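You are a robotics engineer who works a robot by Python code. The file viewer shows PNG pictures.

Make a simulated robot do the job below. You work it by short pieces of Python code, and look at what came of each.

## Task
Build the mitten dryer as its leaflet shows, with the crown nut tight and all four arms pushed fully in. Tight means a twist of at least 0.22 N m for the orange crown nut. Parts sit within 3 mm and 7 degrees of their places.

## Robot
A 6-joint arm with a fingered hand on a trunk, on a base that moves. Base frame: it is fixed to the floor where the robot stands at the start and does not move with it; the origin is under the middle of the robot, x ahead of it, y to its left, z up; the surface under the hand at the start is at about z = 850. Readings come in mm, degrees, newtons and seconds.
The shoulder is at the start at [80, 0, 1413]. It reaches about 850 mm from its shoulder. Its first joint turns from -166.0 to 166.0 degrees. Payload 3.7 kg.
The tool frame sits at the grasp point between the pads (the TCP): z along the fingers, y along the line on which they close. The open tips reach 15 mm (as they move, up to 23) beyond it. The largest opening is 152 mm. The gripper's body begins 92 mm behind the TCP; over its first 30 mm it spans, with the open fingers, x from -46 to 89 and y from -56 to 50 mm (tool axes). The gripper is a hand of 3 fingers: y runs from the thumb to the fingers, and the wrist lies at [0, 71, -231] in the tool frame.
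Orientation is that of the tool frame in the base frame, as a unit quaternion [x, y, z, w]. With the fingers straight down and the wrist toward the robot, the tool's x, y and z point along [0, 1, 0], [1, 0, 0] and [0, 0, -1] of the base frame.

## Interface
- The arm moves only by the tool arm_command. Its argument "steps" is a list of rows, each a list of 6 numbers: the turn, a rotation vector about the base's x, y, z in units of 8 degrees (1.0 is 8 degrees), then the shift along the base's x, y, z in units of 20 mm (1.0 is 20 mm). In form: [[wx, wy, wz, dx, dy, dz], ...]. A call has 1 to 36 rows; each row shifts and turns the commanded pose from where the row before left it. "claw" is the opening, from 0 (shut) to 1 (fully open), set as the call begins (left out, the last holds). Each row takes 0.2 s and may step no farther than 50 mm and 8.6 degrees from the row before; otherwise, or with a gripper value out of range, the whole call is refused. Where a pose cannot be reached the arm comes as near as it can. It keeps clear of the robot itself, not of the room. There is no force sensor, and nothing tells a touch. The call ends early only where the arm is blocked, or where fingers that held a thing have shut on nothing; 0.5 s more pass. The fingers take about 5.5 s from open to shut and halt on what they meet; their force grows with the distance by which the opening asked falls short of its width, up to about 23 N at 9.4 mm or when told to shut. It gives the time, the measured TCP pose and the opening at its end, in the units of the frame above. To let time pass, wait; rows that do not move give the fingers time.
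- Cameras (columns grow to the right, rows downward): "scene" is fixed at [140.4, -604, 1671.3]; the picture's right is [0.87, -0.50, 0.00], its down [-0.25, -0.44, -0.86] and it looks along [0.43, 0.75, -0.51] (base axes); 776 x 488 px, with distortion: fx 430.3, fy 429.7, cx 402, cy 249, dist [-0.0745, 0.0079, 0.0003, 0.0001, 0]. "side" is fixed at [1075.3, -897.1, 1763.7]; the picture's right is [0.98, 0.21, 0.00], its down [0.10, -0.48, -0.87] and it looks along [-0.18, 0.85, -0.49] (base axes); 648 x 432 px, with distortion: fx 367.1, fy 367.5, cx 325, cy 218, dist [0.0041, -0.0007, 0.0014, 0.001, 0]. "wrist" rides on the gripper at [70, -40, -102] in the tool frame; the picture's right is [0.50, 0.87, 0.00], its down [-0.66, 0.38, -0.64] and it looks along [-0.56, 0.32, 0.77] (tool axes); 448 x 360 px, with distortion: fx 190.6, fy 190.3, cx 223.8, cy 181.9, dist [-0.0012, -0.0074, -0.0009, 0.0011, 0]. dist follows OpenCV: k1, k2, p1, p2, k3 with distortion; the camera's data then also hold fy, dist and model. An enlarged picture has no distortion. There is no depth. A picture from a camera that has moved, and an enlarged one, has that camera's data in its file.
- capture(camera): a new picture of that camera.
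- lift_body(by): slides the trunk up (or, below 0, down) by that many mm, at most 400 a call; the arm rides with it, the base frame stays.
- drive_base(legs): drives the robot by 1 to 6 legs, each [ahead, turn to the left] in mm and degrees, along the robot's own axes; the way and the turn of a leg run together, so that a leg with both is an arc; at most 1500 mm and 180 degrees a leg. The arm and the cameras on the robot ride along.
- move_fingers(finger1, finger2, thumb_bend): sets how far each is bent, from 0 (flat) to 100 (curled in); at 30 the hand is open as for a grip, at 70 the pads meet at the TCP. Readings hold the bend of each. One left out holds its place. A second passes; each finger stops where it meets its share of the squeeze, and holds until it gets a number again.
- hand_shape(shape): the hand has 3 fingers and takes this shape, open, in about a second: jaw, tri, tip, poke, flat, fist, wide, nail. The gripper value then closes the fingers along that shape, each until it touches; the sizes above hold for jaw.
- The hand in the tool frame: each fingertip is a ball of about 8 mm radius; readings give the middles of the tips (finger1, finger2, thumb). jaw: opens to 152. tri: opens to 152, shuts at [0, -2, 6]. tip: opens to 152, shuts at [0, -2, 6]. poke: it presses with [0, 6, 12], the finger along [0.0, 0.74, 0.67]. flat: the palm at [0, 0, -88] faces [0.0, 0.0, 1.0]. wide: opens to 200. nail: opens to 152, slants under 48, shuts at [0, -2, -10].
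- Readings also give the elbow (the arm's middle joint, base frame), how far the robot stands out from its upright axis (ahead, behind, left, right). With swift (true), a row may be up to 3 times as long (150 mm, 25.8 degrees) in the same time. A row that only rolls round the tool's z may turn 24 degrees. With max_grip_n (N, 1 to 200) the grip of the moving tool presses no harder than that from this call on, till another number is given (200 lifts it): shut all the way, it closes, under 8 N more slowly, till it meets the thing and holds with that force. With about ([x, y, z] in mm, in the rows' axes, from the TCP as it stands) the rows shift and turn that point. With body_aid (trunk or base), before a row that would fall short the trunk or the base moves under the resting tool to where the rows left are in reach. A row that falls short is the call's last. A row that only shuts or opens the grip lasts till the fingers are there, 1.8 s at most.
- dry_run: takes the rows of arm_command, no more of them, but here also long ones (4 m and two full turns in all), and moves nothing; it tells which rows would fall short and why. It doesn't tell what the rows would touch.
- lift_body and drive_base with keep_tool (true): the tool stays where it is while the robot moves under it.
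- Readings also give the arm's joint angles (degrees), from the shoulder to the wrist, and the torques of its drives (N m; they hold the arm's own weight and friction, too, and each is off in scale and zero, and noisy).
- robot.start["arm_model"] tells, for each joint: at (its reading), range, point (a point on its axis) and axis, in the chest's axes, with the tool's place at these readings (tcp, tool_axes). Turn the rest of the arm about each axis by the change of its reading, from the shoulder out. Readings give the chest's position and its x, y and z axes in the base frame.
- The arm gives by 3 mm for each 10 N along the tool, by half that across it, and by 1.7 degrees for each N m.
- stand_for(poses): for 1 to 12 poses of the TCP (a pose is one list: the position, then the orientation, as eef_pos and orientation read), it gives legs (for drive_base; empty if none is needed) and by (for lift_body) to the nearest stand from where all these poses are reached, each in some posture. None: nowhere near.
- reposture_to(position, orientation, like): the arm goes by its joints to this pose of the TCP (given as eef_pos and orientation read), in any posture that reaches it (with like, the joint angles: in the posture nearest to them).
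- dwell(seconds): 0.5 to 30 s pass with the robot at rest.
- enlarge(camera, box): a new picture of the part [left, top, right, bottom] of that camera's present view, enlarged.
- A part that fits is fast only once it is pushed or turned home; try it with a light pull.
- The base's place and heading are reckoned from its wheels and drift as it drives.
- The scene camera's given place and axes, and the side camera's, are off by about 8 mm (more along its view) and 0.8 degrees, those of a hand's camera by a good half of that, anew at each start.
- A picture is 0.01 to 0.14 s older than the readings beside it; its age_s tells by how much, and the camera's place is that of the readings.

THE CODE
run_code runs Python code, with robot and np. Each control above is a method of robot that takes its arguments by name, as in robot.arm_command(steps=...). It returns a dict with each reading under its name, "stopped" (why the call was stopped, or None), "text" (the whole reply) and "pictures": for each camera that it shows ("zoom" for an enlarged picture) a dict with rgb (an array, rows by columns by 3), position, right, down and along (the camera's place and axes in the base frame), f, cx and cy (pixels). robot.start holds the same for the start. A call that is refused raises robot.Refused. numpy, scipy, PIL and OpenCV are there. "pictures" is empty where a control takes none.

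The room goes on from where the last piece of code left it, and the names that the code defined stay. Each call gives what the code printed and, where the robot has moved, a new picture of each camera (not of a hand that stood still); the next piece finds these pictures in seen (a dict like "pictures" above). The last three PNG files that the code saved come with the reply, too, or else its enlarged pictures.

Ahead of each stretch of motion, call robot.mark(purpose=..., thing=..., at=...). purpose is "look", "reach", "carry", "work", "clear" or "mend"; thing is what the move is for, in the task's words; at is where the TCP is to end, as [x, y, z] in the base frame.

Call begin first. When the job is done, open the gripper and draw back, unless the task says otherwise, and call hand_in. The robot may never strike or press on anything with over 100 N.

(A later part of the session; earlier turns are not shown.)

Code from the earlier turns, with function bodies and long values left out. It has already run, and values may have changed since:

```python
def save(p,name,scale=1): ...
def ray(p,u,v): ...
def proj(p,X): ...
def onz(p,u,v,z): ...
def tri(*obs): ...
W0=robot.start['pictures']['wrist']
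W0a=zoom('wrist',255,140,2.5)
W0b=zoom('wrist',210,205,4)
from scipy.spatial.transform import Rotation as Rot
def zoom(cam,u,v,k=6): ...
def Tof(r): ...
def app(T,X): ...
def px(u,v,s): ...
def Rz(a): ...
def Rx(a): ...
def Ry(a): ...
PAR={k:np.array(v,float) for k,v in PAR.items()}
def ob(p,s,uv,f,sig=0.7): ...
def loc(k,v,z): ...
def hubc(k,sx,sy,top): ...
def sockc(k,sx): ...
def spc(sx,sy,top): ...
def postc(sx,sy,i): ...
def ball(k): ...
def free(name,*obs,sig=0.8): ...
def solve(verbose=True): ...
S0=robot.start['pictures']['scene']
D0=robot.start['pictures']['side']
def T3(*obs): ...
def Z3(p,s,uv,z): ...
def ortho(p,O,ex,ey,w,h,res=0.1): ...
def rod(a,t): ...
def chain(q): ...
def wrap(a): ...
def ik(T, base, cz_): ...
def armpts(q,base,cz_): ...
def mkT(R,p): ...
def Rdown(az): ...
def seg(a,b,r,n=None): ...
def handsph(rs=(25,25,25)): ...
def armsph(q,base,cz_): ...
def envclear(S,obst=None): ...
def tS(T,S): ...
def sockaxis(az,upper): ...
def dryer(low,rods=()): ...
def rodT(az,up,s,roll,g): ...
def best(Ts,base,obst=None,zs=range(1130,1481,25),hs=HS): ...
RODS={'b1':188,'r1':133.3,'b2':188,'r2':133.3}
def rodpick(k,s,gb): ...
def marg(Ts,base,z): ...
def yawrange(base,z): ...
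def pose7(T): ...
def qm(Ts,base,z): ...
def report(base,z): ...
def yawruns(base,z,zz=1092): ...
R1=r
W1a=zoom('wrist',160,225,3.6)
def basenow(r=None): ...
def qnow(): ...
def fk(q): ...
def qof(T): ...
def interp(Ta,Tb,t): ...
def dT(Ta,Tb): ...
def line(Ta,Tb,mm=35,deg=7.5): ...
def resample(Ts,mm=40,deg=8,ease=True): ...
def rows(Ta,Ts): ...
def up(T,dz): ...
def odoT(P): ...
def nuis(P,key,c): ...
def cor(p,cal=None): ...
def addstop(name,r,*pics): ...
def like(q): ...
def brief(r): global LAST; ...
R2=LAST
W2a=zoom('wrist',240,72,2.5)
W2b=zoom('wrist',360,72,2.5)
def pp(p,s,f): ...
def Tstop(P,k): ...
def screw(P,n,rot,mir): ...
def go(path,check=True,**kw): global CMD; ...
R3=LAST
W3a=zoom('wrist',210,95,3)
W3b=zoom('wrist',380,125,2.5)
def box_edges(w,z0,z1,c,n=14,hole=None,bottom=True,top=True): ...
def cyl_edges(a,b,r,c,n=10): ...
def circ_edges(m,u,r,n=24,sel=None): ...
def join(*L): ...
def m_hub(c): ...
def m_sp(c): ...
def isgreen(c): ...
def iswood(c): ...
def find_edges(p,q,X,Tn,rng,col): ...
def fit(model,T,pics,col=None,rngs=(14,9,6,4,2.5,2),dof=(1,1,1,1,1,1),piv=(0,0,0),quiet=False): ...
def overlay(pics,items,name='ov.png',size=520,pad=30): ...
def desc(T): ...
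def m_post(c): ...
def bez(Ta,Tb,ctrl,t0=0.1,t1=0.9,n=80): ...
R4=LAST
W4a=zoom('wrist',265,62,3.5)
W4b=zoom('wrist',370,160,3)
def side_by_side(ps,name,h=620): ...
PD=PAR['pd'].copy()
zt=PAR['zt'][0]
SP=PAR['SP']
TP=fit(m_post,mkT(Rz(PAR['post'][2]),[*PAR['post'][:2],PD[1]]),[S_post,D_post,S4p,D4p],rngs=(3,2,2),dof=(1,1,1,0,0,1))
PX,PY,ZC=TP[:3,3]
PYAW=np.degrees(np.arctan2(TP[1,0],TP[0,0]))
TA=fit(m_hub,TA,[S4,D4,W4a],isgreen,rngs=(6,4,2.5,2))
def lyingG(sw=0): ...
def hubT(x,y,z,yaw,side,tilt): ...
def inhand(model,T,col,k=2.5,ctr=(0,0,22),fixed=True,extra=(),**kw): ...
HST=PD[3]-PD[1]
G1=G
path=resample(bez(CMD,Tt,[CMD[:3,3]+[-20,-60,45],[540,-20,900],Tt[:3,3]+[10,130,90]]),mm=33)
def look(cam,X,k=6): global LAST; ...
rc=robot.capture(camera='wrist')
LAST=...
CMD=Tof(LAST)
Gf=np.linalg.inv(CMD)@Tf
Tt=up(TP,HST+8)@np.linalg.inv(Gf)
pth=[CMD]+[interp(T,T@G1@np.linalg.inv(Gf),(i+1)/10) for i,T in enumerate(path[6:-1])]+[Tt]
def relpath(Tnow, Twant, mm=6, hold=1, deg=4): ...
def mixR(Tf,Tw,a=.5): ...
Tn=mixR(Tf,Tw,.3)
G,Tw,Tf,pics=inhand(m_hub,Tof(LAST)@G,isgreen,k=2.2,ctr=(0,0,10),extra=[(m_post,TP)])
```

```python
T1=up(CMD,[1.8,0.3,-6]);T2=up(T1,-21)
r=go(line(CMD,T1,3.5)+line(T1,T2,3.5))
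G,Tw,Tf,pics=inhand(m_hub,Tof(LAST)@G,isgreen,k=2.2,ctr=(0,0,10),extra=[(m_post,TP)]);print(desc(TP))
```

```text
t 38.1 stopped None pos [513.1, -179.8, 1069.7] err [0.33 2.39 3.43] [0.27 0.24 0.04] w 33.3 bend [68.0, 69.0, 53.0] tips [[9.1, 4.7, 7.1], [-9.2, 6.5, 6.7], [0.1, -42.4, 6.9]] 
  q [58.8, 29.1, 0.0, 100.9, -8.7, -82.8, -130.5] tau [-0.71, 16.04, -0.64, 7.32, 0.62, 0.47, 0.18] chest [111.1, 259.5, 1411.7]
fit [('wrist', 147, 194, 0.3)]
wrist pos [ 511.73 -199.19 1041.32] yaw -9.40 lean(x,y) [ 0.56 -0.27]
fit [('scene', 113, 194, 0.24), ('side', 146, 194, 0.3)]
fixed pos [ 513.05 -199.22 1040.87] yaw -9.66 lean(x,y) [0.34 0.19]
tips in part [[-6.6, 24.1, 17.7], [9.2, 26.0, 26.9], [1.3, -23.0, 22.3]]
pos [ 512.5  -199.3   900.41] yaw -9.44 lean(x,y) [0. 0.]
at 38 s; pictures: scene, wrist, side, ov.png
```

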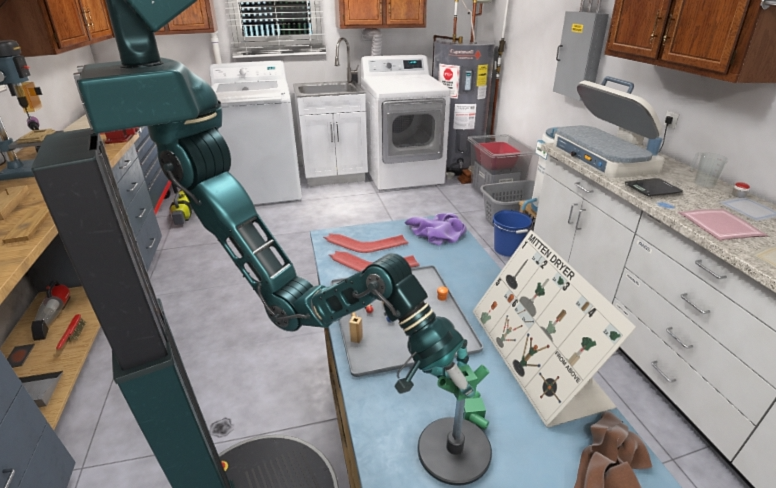

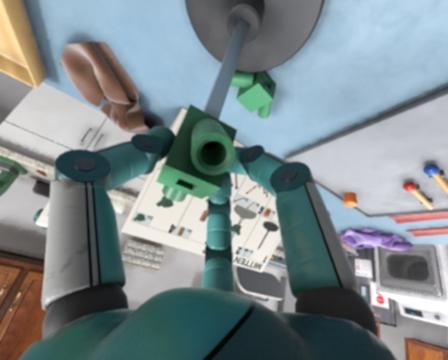

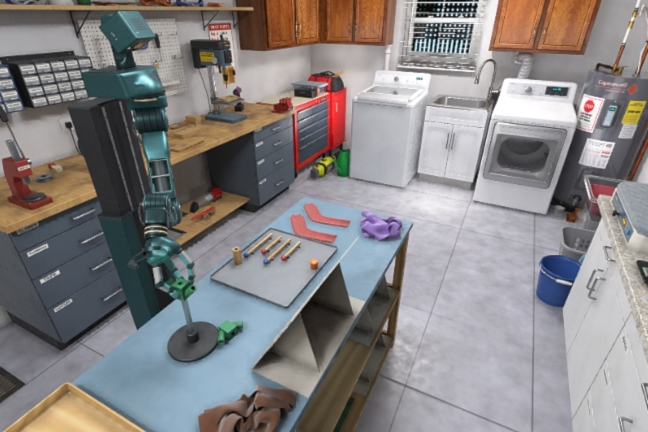

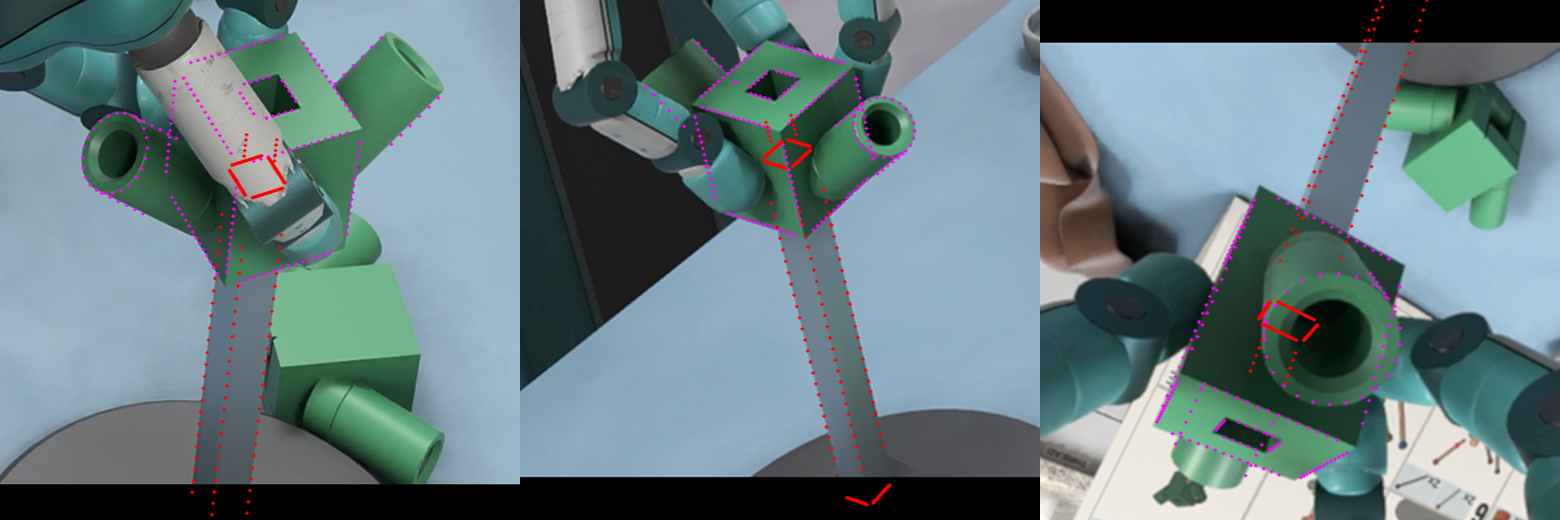

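```python
print(qof(up(CMD,-141)))
r=go(resample(line(CMD,up(CMD,[-0.3,0,-85]),2),mm=11))
G,Tw,Tf,pics=inhand(m_hub,Tof(LAST)@G,isgreen,k=2.2,ctr=(0,0,50),extra=[(m_post,TP)])
print(desc(fit(m_post,TP,pics[:2],rngs=(4,2,2),dof=(1,1,0,0,0,0))))
side_by_side(pics[:2],'a.png',500)
```

```text
(array([  58.98,   21.21,   80.9 ,  -10.36,  -55.1 , -125.68]), np.float64(46.32216313376432))
t 40.5 stopped None pos [512.0, -180.8, 985.8] err [-0.47  1.39  4.53] [0.27 0.24 0.04] w 33.3 bend [68.0, 69.0, 54.0] tips [[9.8, 4.8, 6.4], [-10.5, 5.0, 5.6], [0.1, -42.4, 6.9]] 
  q [58.9, 23.3, 0.0, 90.8, -9.2, -67.2, -128.1] tau [-0.5, 15.32, -0.92, 8.91, 0.16, 0.92, 0.18] chest [111.2, 259.7, 1411.7]
fit [('wrist', 126, 194, 0.33)]
wrist pos [ 511.09 -198.69  954.62] yaw -9.30 lean(x,y) [ 0.59 -0.67]
fit [('scene', 88, 194, 0.36), ('side', 136, 194, 0.27)]
fixed pos [ 513.14 -198.95  955.65] yaw -9.48 lean(x,y) [-0.04  0.02]
tips in part [[-7.8, 22.8, 20.6], [9.5, 23.1, 31.2], [1.0, -24.3, 25.3]]
fit [('scene', 166, 226, 0.38), ('side', 143, 226, 0.5)]
pos [ 512.52 -199.35  900.41] yaw -9.44 lean(x,y) [0. 0.]
at 41 s; pictures: scene, wrist, side, ov.png, a.png
```

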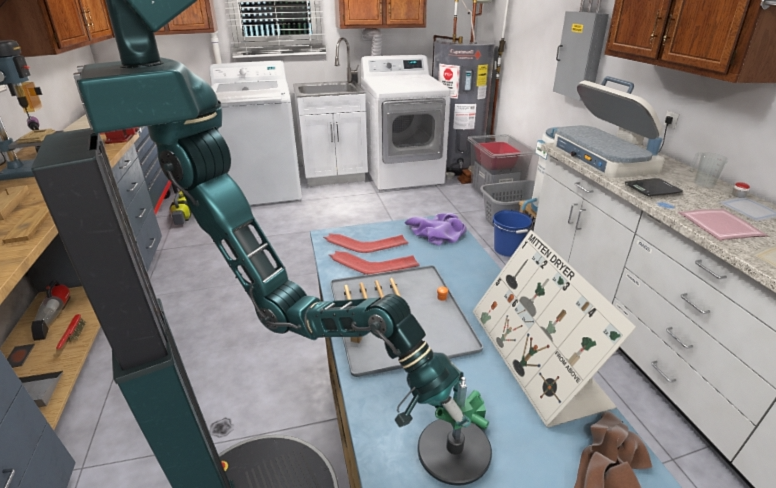

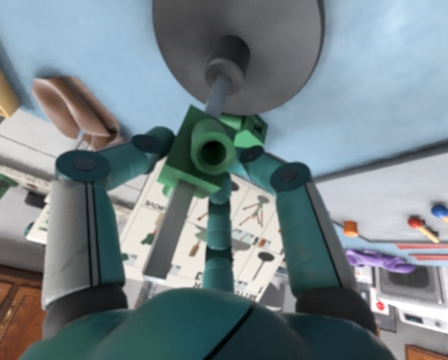

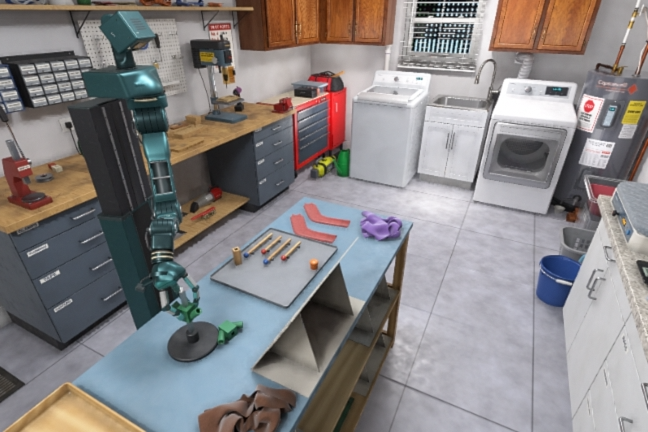

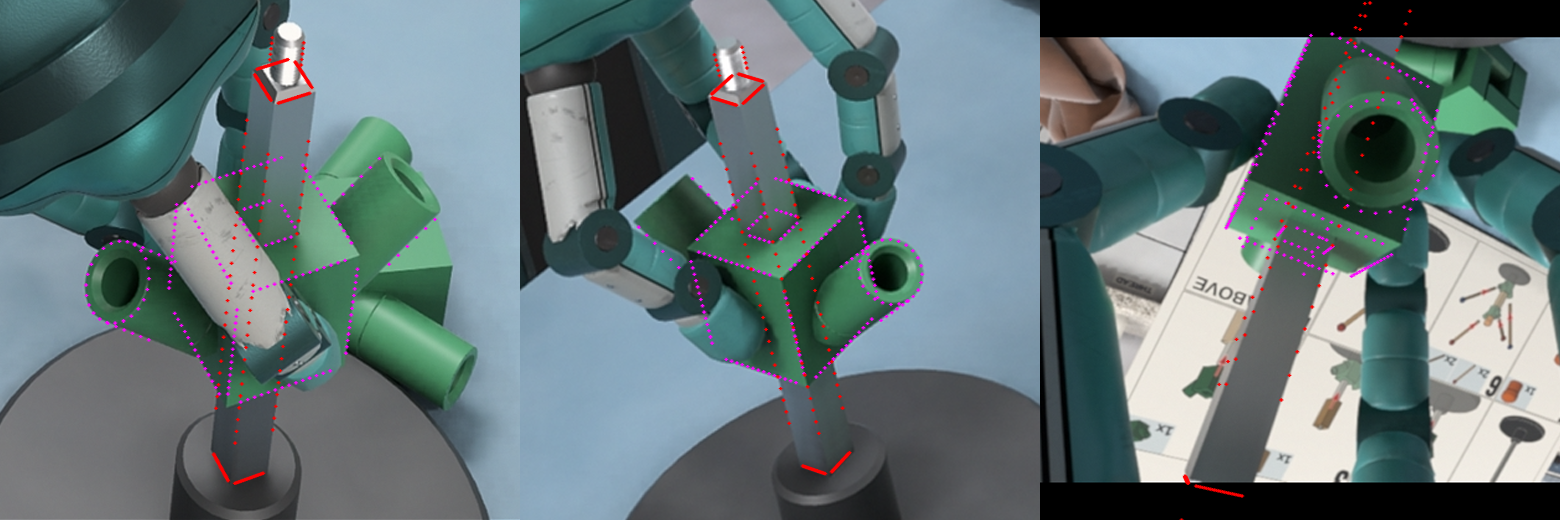

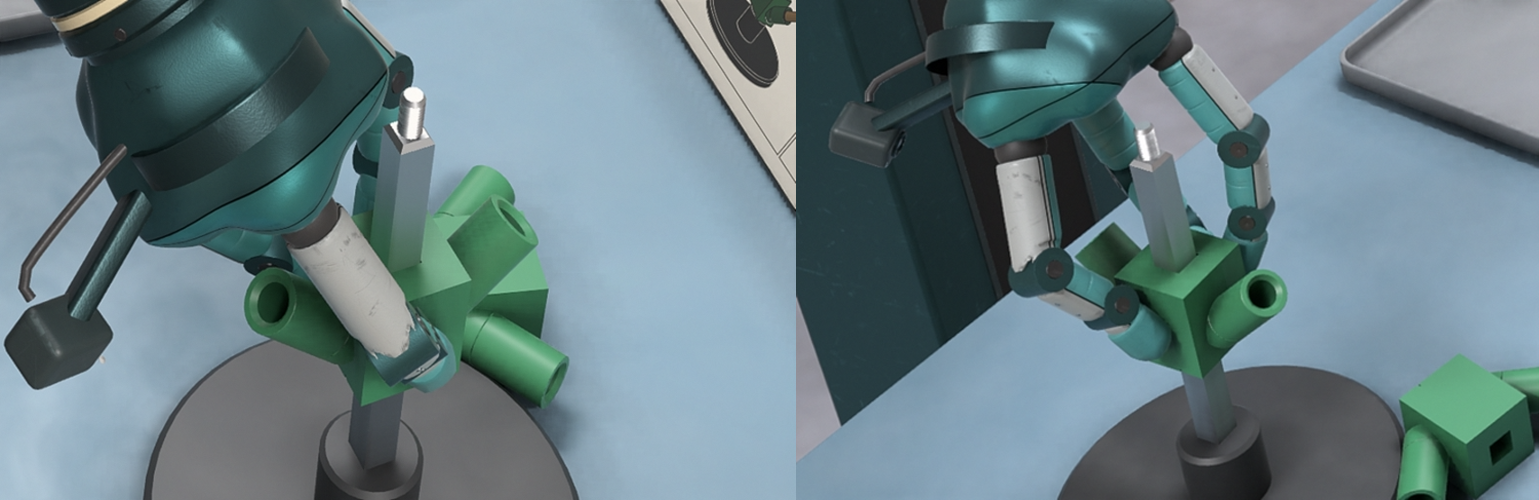

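```python
r=go(resample(line(CMD,up(CMD,[-0.2,-0.2,-55.5]),2),mm=11))
robot.mark(purpose='clear',thing='lower green hub',at=[float(x) for x in CMD[:3,3]+[-40,60,80]])
r=robot.move_fingers(thumb_bend=44);brief(r)
TH1=TP.copy();c=app(TH1,[0,0,22]);pics=[look('scene',c),look('side',c)]
TH1=fit(m_hub,TH1,pics,isgreen,rngs=(6,4,2.5,2));print(desc(TH1));overlay(pics,[(m_hub,TH1)])
def spT(x,y,z,yaw,tilt):
    R=Rz(yaw)@Ry(-tilt)@Rdown(90);return mkT(R,np.array([x,y,z+50])-R@[0,-16.5,6.5])
for yaw in (SP[2]-90,SP[2]):
    for tl in (-15,0,15,30):
        print(round(yaw),tl,[(qof(T)[0].round(),round(qof(T)[1])) for T in (spT(SP[0],SP[1],zt,yaw,tl),spT(SP[0],SP[1],zt+60,yaw,tl),spT(PX,PY,1090,PYAW,tl))])
```

```text
t 42.2 stopped None pos [512.5, -181.0, 930.3] err [0.23 1.39 4.53] [0.27 0.24 0.04] w 33.3 bend [68.0, 69.0, 54.0] tips [[9.8, 4.8, 6.4], [-10.5, 5.0, 5.6], [0.1, -42.4, 6.9]] 
  q [58.9, 21.5, 0.0, 81.7, -10.2, -56.4, -126.0] tau [0.75, 15.41, -0.24, 9.32, 0.11, 0.91, 0.12] chest [111.3, 259.8, 1411.7]
t 43.1 stopped None pos [513.4, -179.9, 930.3] err [1.13 2.49 4.53] [0.14 0.25 0.12] w 52.9 bend [69.0, 69.0, 43.0] tips [[8.9, 4.6, 5.6], [-8.1, 4.7, 6.1], [-0.3, -61.8, 5.6]] 
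  q [58.9, 21.4, 0.0, 81.8, -10.2, -56.4, -126.0] tau [2.1, 15.52, -1.04, 8.79, -0.64, 1.13, 0.02] chest [111.4, 260.3, 1411.7]
fit [('scene', 86, 194, 0.36), ('side', 134, 194, 0.47)]
pos [ 512.85 -199.69  901.09] yaw -9.66 lean(x,y) [0.11 0.06]
-47 -15 [(array([   6.,   17.,   88.,  -32., -139.,  -72.]), -24), (array([   6.,   20.,   98.,  -42., -148.,  -84.]), -33), (array([  45.,   59.,   62.,  -41., -102., -146.]), 13)]
-47 0 [(array([  -1.,   10.,  100.,  -38., -136.,  -63.]), -21), (array([  -1.,   14.,  109.,  -48., -145.,  -77.]), -30), (array([  49.,   51.,   82.,  -31., -103., -144.]), 12)]
-47 15 [(array([  -9.,    4.,  107.,  -44., -131.,  -52.]), -16), (array([  -9.,    7.,  116.,  -54., -140.,  -65.]), -25), (array([  54.,   44.,   96.,  -20., -101., -139.]), 14)]
-47 30 [(array([ -18.,   -1.,  107.,  -50., -127.,  -37.]), -12), (array([ -18.,    1.,  118.,  -59., -135.,  -51.]), -20), (array([  60.,   37.,  106.,   -8.,  -95., -132.]), 20)]
43 -15 [(array([ -10.,   -2.,  113.,  -41.,  -96., -138.]), 19), (array([ -10.,    2.,  123.,  -43., -106., -147.]), 9), (array([  45.,   59.,   62.,  -41., -102., -146.]), 13)]
43 0 [(array([  -2.,  -10.,  123.,  -30.,  -86., -135.]), 24), (array([  -2.,   -6.,  133.,  -30.,  -98., -142.]), 14), (array([  49.,   51.,   82.,  -31., -103., -144.]), 12)]
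43 15 [(array([  10.,  -18.,  128.,  -15.,  -70., -137.]), 19), (array([  10.,  -14.,  139.,  -14.,  -85., -140.]), 8), (array([  54.,   44.,   96.,  -20., -101., -139.]), 14)]
43 30 [(array([  26.,  -24.,  126.,    9.,  -55., -149.]), 21), (array([  26.,  -21.,  138.,    7.,  -69., -147.]), 9), (array([  60.,   37.,  106.,   -8.,  -95., -132.]), 20)]
at 43 s; pictures: scene, wrist, side, ov.png
```

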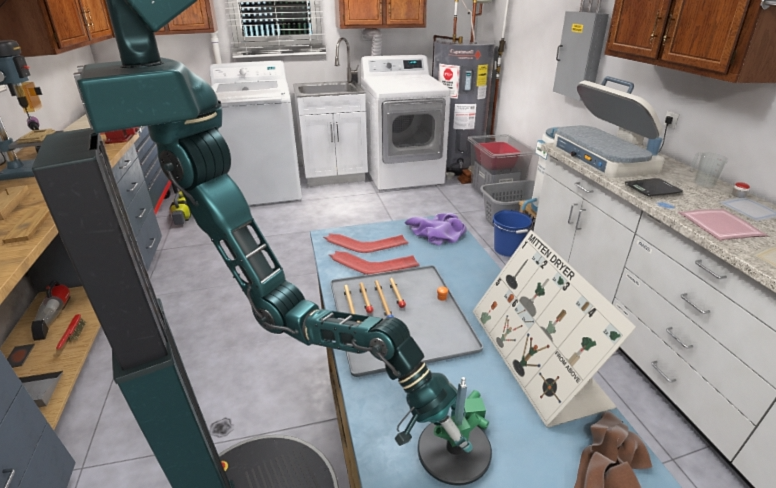

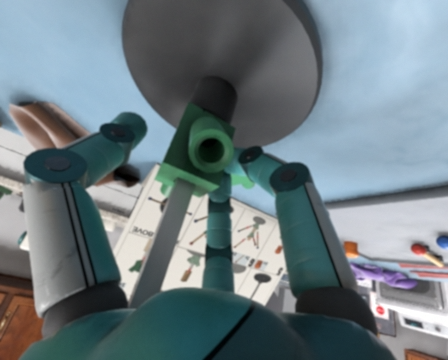

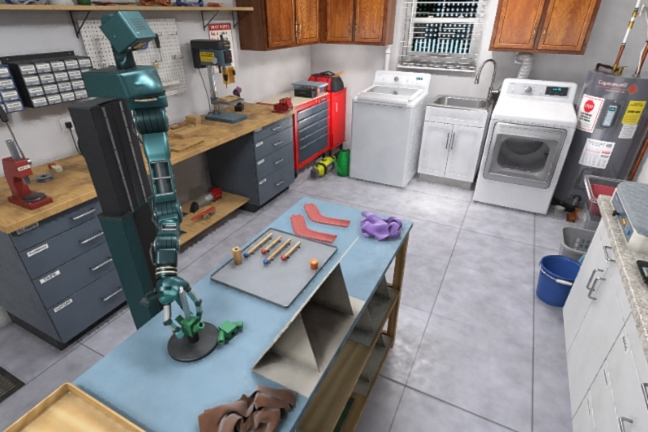

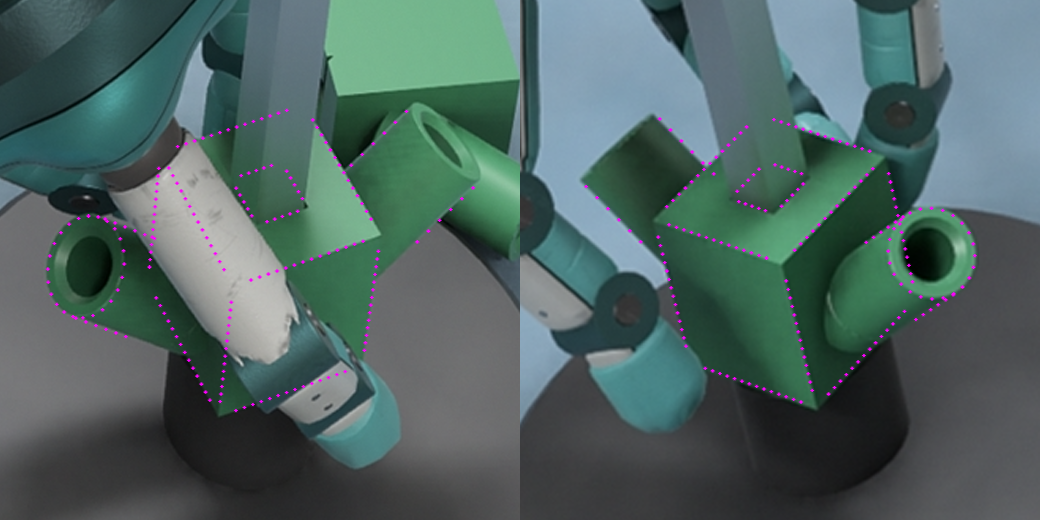

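```python
CMD=interp(up(CMD,[0.5,1.9,4.3]),Tof(LAST),.5)
def handsph(rs=None):
    if rs is None: rs=np.linalg.norm(np.array(LAST['fingertips'])[:,:2],axis=1)
    S=[]
    for r,u in zip(rs,([.866,.5,0],[-.866,.5,0],[0,-1,0])):
        u=np.array(u);e=np.array([0,0,1.]);rk=np.interp(r,[8,40,62,84],[47,64,69,69]);zk=np.interp(r,[8,40,84],[-39,-46,-49])
        S+= [seg(u*r+e*6,u*(r*.85+rk*.15)+e*-2,9.5),seg(u*(r*.62+rk*.38)+e*-14,u*rk+e*zk,12),seg(u*rk+e*zk,u*38+e*-90,13),np.array([[*(u*30+e*-108),24]])]
    S+=[np.array([[0,0,-128,40],[72,-41,-106,22],[50,-28,-115,14]]),seg([0,12,-150],[0,71,-231],36),np.array([[0,71,-231,52]])]
    return np.vstack(S)
def hubsph(T):
    S=[np.array([[sx*9,sy*9,z,11] for sx in(1,-1) for sy in (1,-1) for z in (9,23,37)])]
    for s in (1,-1): S.append(seg([s*20,0,18],[s*41,0,39],11.5))
    return tS(T,np.vstack(S))
WORLD={'post':np.vstack([seg([PX,PY,900],[PX,PY,1068],8),seg([PX,PY,865],[PX,PY,885],18)]),'hub1':hubsph(TH1),'hub2':hubsph(TA),'sp':seg([*SP[:2],865],[*SP[:2],912],16),'nut':seg([791,249,865],[791,249,880],16)}
for k in RODS: WORLD[k]=np.vstack([seg([*PAR[k],867.4],np.r_[PAR[k],867.4]+RODS[k]*Rz(74.9)[:,0],6),[[*PAR[k],867.4,11.5]]])
def check(path,skip=(),held=None,rs=None,show=True):
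    hs=handsph(rs);out=[];b,z=basenow()
    for T in path:
        q,m=qof(T);S=tS(T,hs if held is None else np.vstack([hs,held]))
        if q is not None: S=np.vstack([S,armsph(q,b,z)])
        c={k:(np.linalg.norm(S[:,None,:3]-o[None,:,:3],axis=2)-S[:,None,3]-o[None,:,3]).min() for k,o in WORLD.items() if k not in skip};c['env']=envclear(S)
        k=min(c,key=c.get);out.append((round(m),round(c[k]),k))
    if show: print(out)
    return out
def spT(x,y,z,yaw,tilt):
    R=Rz(yaw)@Ry(-tilt)@Rdown(90);return mkT(R,np.array([x,y,z+50])-R@[0,-16.5,6.5])
Tg=spT(SP[0],SP[1],zt,SP[2],12)
Ta=up(CMD,4*CMD[:3,1]-3*CMD[:3,2]);Tb=up(CMD,6*CMD[:3,1]-45*CMD[:3,2])
Tp=up(Tg,np.array([0,0,34])+7*Tg[:3,1])
path=[Ta]+resample(line(Ta,Tb,3)+bez(Tb,Tp,[Tb[:3,3]+[-60,10,75],[430,-60,1030],[530,120,1000],Tp[:3,3]+[0,0,70]],t0=.15,t1=.92),mm=42)+[up(Tg,np.array([0,0,dz])+dy*Tg[:3,1]) for dz,dy in ((20,7),(9,5),(2,2.5),(0,0),(0,0))]
o=check(path)
if min(x[0] for x in o)>2 and min(x[1] for x in o[3:-6])>5:
    robot.mark(purpose='reach',thing='wooden spacer',at=[float(x) for x in Tg[:3,3]])
    r=go(path)
    TS=mkT(Rz(SP[2]),[SP[0],SP[1],zt]);G,Tw,Tf,pics=inhand(m_sp,TS,iswood,ctr=(0,0,40))
```

```text
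[(46, -1, 'hub1'), (44, 2, 'hub1'), (42, 18, 'post'), (39, 39, 'post'), (31, 49, 'post'), (24, 67, 'post'), (19, 95, 'post'), (15, 126, 'post'), (12, 156, 'env'), (10, 125, 'sp'), (8, 91, 'sp'), (8, 62, 'sp'), (8, 39, 'sp'), (10, 23, 'sp'), (13, 13, 'sp'), (15, 6, 'sp'), (18, 2, 'sp'), (19, 0, 'sp'), (20, -2, 'sp'), (20, -2, 'sp')]
t 47.3 stopped None pos [469.7, 223.5, 909.9] err [ 0.87 -0.12 -0.13] [ 0.03 -0.22 -0.22] w 47.7 bend [70.0, 69.0, 44.0] tips [[7.4, 4.4, 5.9], [-8.2, 4.5, 6.1], [0.6, -58.1, 5.9]] 
  q [7.1, -16.1, 0.0, 127.0, -18.1, -73.3, -135.6] tau [0.82, 2.39, -0.91, 7.72, -0.29, 0.48, 0.05] chest [111.3, 260.0, 1411.7]
fit [('wrist', 142, 146, 0.1)]
wrist pos [479.94 210.57 853.93] yaw 43.79 lean(x,y) [ 0.12 -0.12]
fit [('scene', 126, 146, 0.03), ('side', 77, 146, 0.24)]
fixed pos [481.43 211.89 853.97] yaw 43.80 lean(x,y) [ 0.12 -0.11]
tips in part [[-4.4, 21.0, 48.6], [10.9, 21.0, 51.7], [1.6, -41.6, 50.3]]
at 47 s; pictures: scene, wrist, side, ov.png
```

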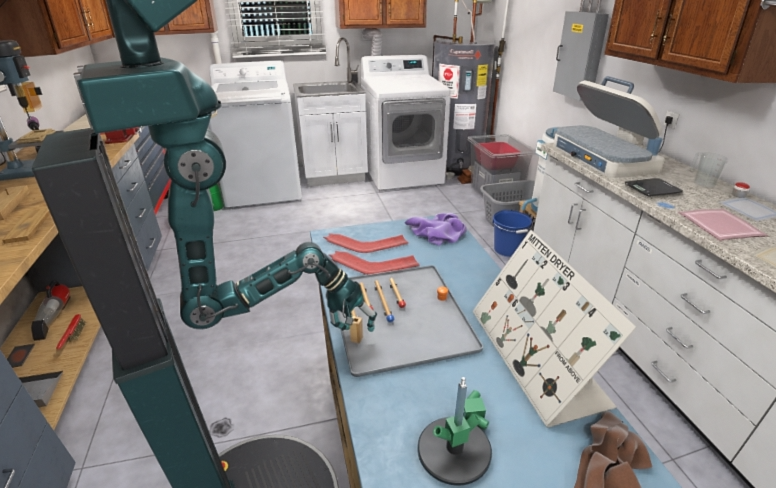

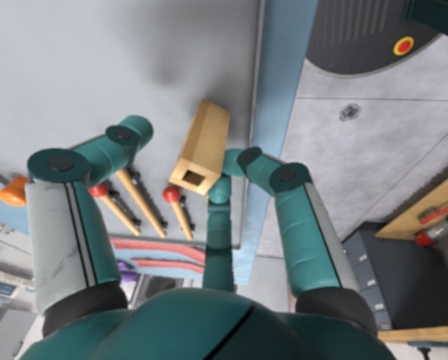

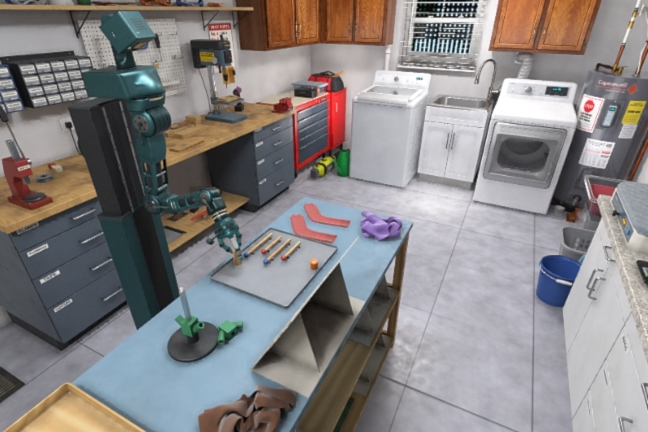

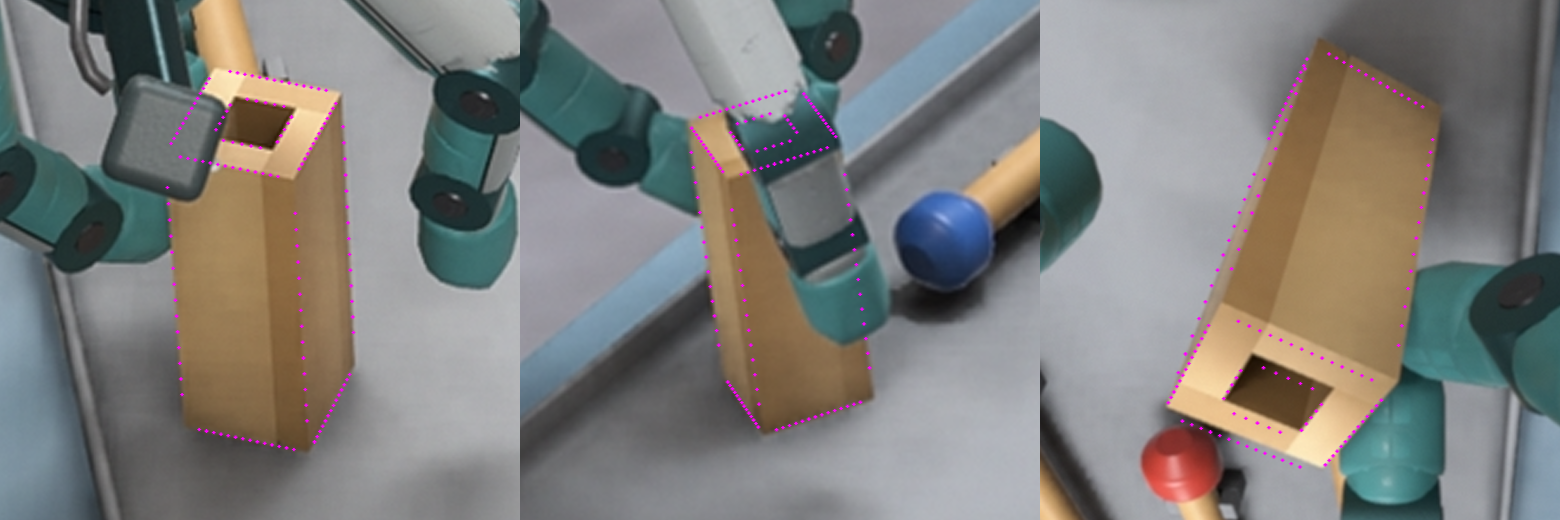

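```python
def camT(p): cor(p);return mkT(p['_R'],p['position'])
Cs=[np.linalg.inv(Tof(r_))@camT(p) for r_,p in [(robot.start,W0),(robot.start,W0a),(robot.start,W0b),(R1,W1a),(R2,W2a),(R2,W2b),(R3,W3a),(R3,W3b),(R4,W4a),(R4,W4b),(LAST,pics[2])]]
print(np.array([c[:3,3] for c in Cs]))
CN=mkT(Rot.from_matrix([c[:3,:3] for c in Cs]).mean().as_matrix(),[69.8,-40.3,-102.3])
def toolof(p): return camT(p)@np.linalg.inv(CN)
def inhand(model,T,col,k=2.5,ctr=(0,0,22),extra=(),**kw):
    c=app(T,ctr);pics=[look('scene',c),look('side',c),look('wrist',c,k)]
    Tw=fit(model,T,pics[2:],col,**kw);print('wrist',desc(Tw));G=np.linalg.inv(toolof(pics[2]))@Tw
    Tf=fit(model,Tw,pics[:2],col,rngs=(9,6,4,2.5,2),**{k:v for k,v in kw.items() if k!='rngs'});print('fixed',desc(Tf))
    print('tips in part',app(np.linalg.inv(G),LAST['fingertips']).round(1).tolist())
    overlay(pics,[(model,Tf)]+list(extra));return G,Tw,Tf,pics
G=np.linalg.inv(toolof(pics[2]))@Tw;off=app(np.linalg.inv(G),[0,4.5,6]);print(off)
r=go([up(CMD,Tw[:3,:3]@[-off[0],0,0])]*2)
r=robot.move_fingers(thumb_bend=61);brief(r)
robot.mark(purpose='carry',thing='wooden spacer',at=[float(x) for x in spT(PX,PY,946.6,PYAW,12)[:3,3]])
r=go([CMD,CMD,up(CMD,2),up(CMD,6),up(CMD,10)])
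G,Tw,Tf,pics=inhand(m_sp,up(Tf,10),iswood,ctr=(0,0,40))
```

```text
[[  69.41  -40.55 -103.24]
 [  69.41  -40.55 -103.24]
 [  69.41  -40.55 -103.24]
 [  69.25  -40.38 -103.94]
 [  69.    -39.16 -102.79]
 [  69.    -39.16 -102.79]
 [  68.64  -41.62 -102.97]
 [  68.64  -41.62 -102.97]
 [  69.31  -40.49 -101.98]
 [  69.31  -40.49 -101.98]
 [  69.5   -40.51 -103.91]]
[ 2.6  21.12 51.59]
t 47.9 stopped None pos [467.3, 222.4, 909.3] err [ 0.34  0.58 -0.73] [ 0.03 -0.22 -0.22] w 47.7 bend [70.0, 69.0, 44.0] tips [[7.4, 4.4, 5.9], [-8.2, 4.5, 6.1], [0.6, -58.1, 5.9]] 
  q [7.6, -16.6, 0.0, 127.3, -17.8, -73.0, -136.0] tau [0.62, 1.71, -0.82, 7.87, -0.24, 0.6, 0.04] chest [111.1, 260.0, 1411.7]
t 49.2 stopped None pos [467.5, 222.4, 909.5] err [ 0.54  0.58 -0.53] [ 0.03 -0.22 -0.22] w 24.3 bend [69.0, 69.0, 59.0] tips [[7.0, 4.2, 6.1], [-8.2, 4.5, 6.1], [0.2, -32.8, 8.0]] 
  q [7.6, -16.5, 0.0, 127.3, -17.9, -73.1, -136.0] tau [0.52, 1.67, -0.58, 7.63, -0.17, 0.25, -0.04] chest [111.2, 259.9, 1411.7]
t 50.6 stopped None pos [468.9, 220.6, 919.9] err [ 1.94 -1.22 -0.13] [ 0.03 -0.22 -0.22] w 23.5 bend [69.0, 68.0, 59.0] tips [[9.0, 4.9, 6.2], [-8.8, 5.2, 7.5], [0.7, -32.4, 7.5]] 
  q [7.7, -16.1, 0.0, 129.1, -17.5, -75.2, -136.9] tau [-0.57, 1.07, -0.92, 8.71, -0.28, 0.42, 0.03] chest [111.3, 260.0, 1411.7]
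fit [('wrist', 129, 146, 0.11)]
wrist pos [477.83 211.89 862.78] yaw 44.56 lean(x,y) [-0.24  0.89]
fit [('scene', 113, 146, 0.03), ('side', 95, 146, 0.22)]
fixed pos [479.54 213.25 863.  ] yaw 44.48 lean(x,y) [-0.1   1.03]
tips in part [[-8.7, 18.9, 50.1], [8.9, 18.8, 52.7], [-1.1, -18.6, 50.2]]
at 51 s; pictures: scene, wrist, side, ov.png
```

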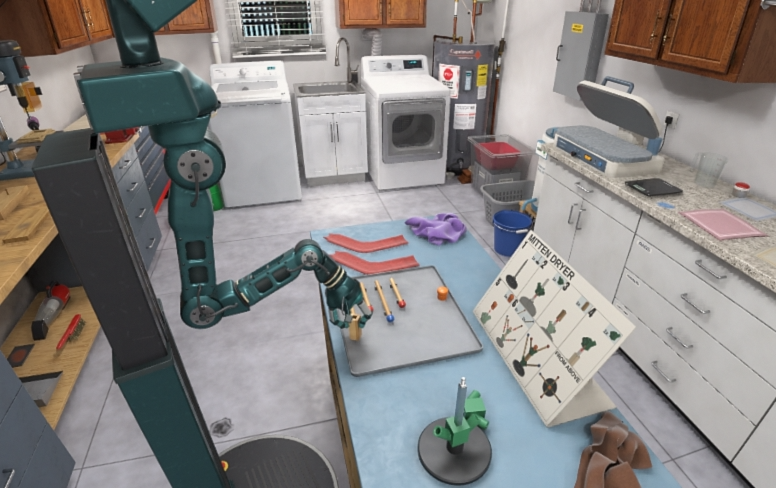

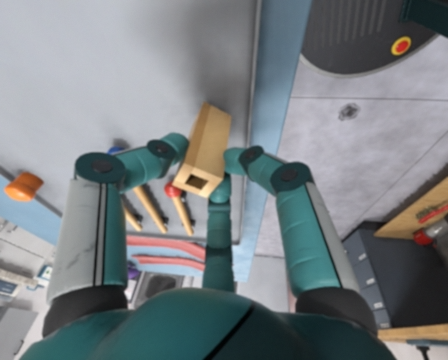

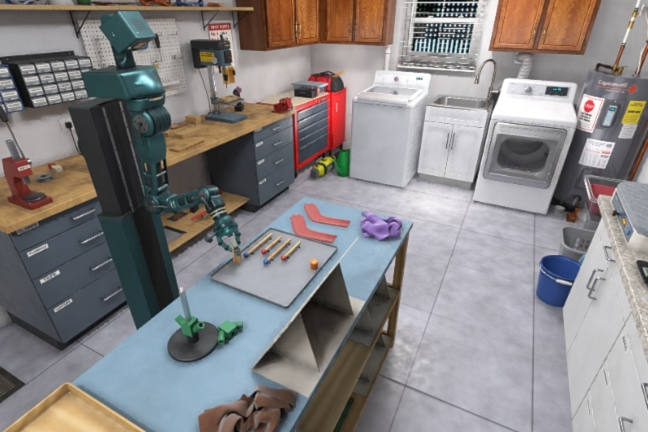

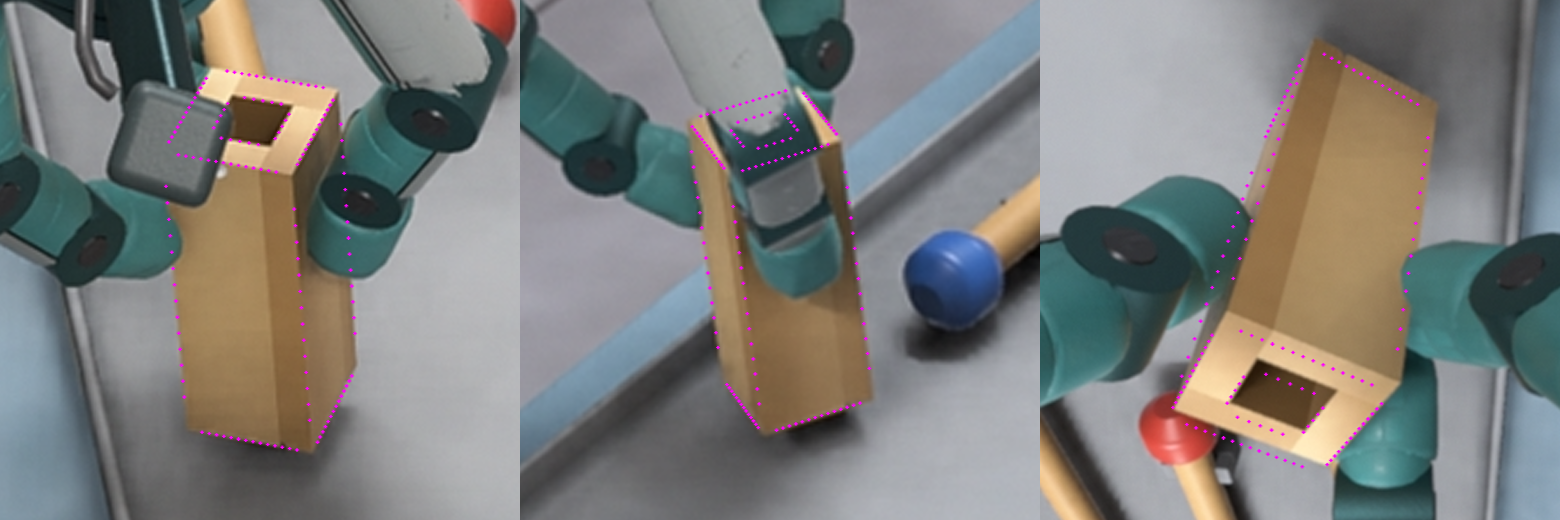

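```python
Gold=G;CN[:3,3]=[69.2,-40.4,-103.1];G=np.linalg.inv(toolof(pics[2]))@Tw
Gc=np.linalg.inv(CMD)@Tf;print(dT(G,Gc))
TP=interp(TP,up(TH1,-.6),.5)
Tt=up(TP,HST+7)@np.linalg.inv(interp(G,Gc,.5));Tq=up(Tt,10)
path=resample(bez(CMD,Tq,[CMD[:3,3]+[15,-20,50],[545,40,1000],Tq[:3,3]+[0,90,60]]),mm=36)+[up(Tt,3),Tt]
o=check(path,skip=['sp'],held=tS(G,seg([0,0,12],[0,0,60],16)))
r=go(path)
G,Tw,Tf,pics=inhand(m_sp,Tof(LAST)@G,iswood,ctr=(0,0,25),extra=[(m_post,TP)]);print(desc(TP))
```

```text
(array([0.2 , 0.02, 0.1 ]), array([-1.72, -0.44,  0.44]))
[(16, 29, 'b1'), (15, 46, 'env'), (15, 65, 'env'), (15, 82, 'env'), (15, 101, 'env'), (16, 120, 'env'), (13, 139, 'env'), (10, 151, 'post'), (7, 129, 'post'), (5, 113, 'post'), (3, 100, 'post'), (3, 80, 'post'), (3, 56, 'post'), (6, 35, 'post'), (10, 20, 'post'), (13, 12, 'post'), (13, 5, 'post'), (14, 2, 'post')]
t 54.5 stopped None pos [514.9, -185.9, 1138.3] err [ 2.52 -0.67 -0.93] [-0.07  0.08 -0.11] w 23.5 bend [69.0, 68.0, 59.0] tips [[9.0, 4.9, 6.2], [-8.8, 5.2, 7.5], [0.7, -32.4, 7.5]] 
  q [53.5, 45.0, 0.0, 92.2, -21.8, -100.6, -138.1] tau [0.19, 18.91, -0.91, 7.17, -0.13, 0.59, 0.04] chest [111.3, 259.8, 1411.7]
fit [('wrist', 113, 146, 0.19)]
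wrist pos [ 513.37 -200.28 1081.11] yaw -9.53 lean(x,y) [-0.05  0.1 ]
fit [('scene', 88, 146, 0.16), ('side', 133, 146, 0.24)]
fixed pos [ 514.17 -200.5  1082.2 ] yaw -9.41 lean(x,y) [0.05 0.41]
tips in part [[-9.4, 18.9, 49.5], [8.3, 18.7, 52.1], [-1.9, -18.6, 49.5]]
pos [ 512.67 -199.5   900.45] yaw -9.55 lean(x,y) [0.06 0.03]
at 55 s; pictures: scene, wrist, side, ov.png
```

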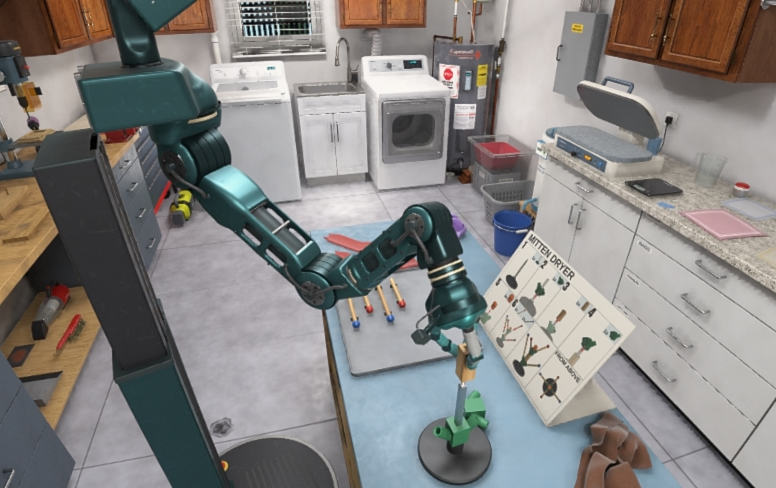

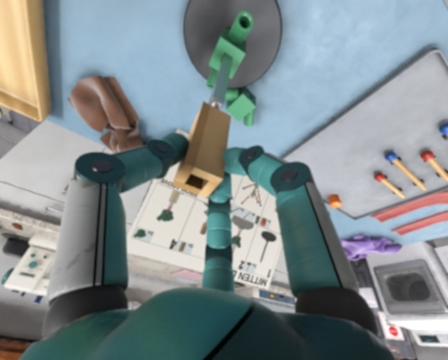

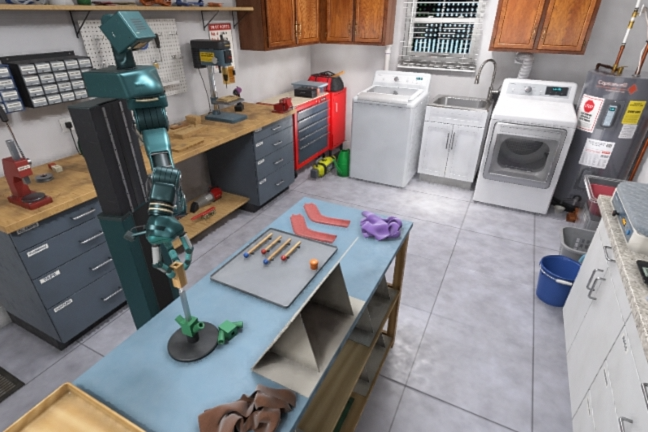

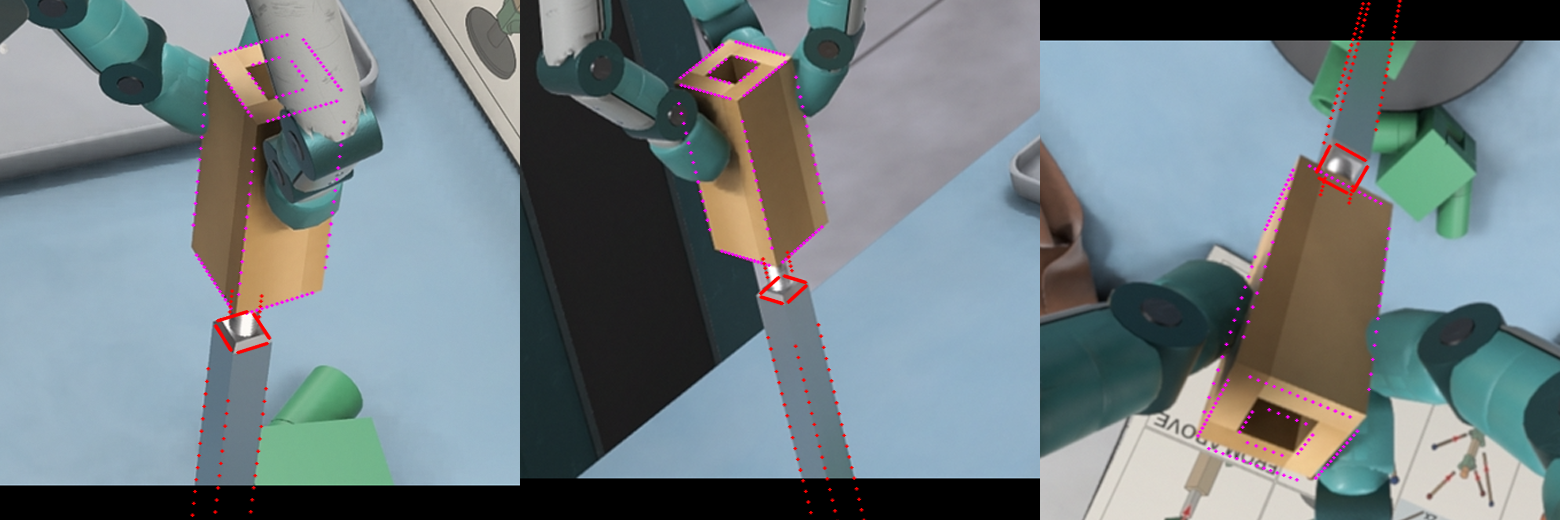

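```python
T1=up(CMD,[-1.2,1.1,-5]);T2=up(T1,-13)
r=go([T1]+line(T1,T2,4.5))
G,Tw,Tf,pics=inhand(m_sp,Tof(LAST)@G,iswood,ctr=(0,0,25),extra=[(m_post,TP)]);print(desc(TP))
e=TP[:2,3]-Tf[:2,3]
if np.linalg.norm(e)<1.6:
    T1=up(CMD,[e[0]*.8,e[1]*.8,-3]);T2=up(T1,-18)
    r=go([T1]+line(T1,T2,3.6))
    G,Tw,Tf,pics=inhand(m_sp,Tof(LAST)@G,iswood,ctr=(0,0,25),extra=[(m_post,TP)])
```

```text
t 55.8 stopped None pos [511.5, -184.9, 1121.8] err [ 0.32 -0.77  0.57] [-0.07  0.08 -0.11] w 23.5 bend [69.0, 68.0, 59.0] tips [[9.0, 4.9, 6.2], [-8.8, 5.2, 7.5], [0.7, -32.4, 7.5]] 
  q [53.5, 42.9, 0.0, 92.4, -21.6, -98.6, -137.4] tau [1.03, 18.99, -0.78, 6.36, -0.22, 0.66, 0.15] chest [111.3, 259.8, 1411.7]
fit [('wrist', 104, 146, 0.19)]
wrist pos [ 511.74 -198.58 1064.11] yaw -9.26 lean(x,y) [0.01 0.06]
fit [('scene', 88, 146, 0.15), ('side', 134, 146, 0.24)]
fixed pos [ 512.22 -198.8  1064.54] yaw -9.57 lean(x,y) [0.08 0.3 ]
tips in part [[-9.3, 18.8, 49.4], [8.4, 18.6, 52.1], [-1.9, -18.7, 49.6]]
pos [ 512.67 -199.5   900.45] yaw -9.55 lean(x,y) [0.06 0.03]
t 57.4 stopped None pos [512.5, -184.5, 1100.1] err [ 0.96  0.18 -0.13] [-0.07  0.08 -0.11] w 23.5 bend [69.0, 68.0, 59.0] tips [[9.0, 4.9, 6.2], [-8.8, 5.2, 7.5], [0.7, -32.4, 7.5]] 
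  q [53.6, 40.8, 0.0, 91.2, -21.4, -95.6, -136.3] tau [0.74, 18.26, -1.11, 7.03, -0.28, 0.51, 0.15] chest [111.3, 259.7, 1411.7]
fit [('wrist', 124, 146, 0.18)]
wrist pos [ 511.7  -200.58 1043.01] yaw -9.61 lean(x,y) [-0.34  0.42]
fit [('scene', 87, 146, 0.16), ('side', 134, 146, 0.24)]
fixed pos [ 512.33 -199.49 1043.2 ] yaw -9.62 lean(x,y) [-0.39  0.41]
tips in part [[-9.4, 18.9, 49.6], [8.3, 18.8, 52.1], [-1.8, -18.6, 49.5]]
at 57 s; pictures: scene, wrist, side, ov.png
```

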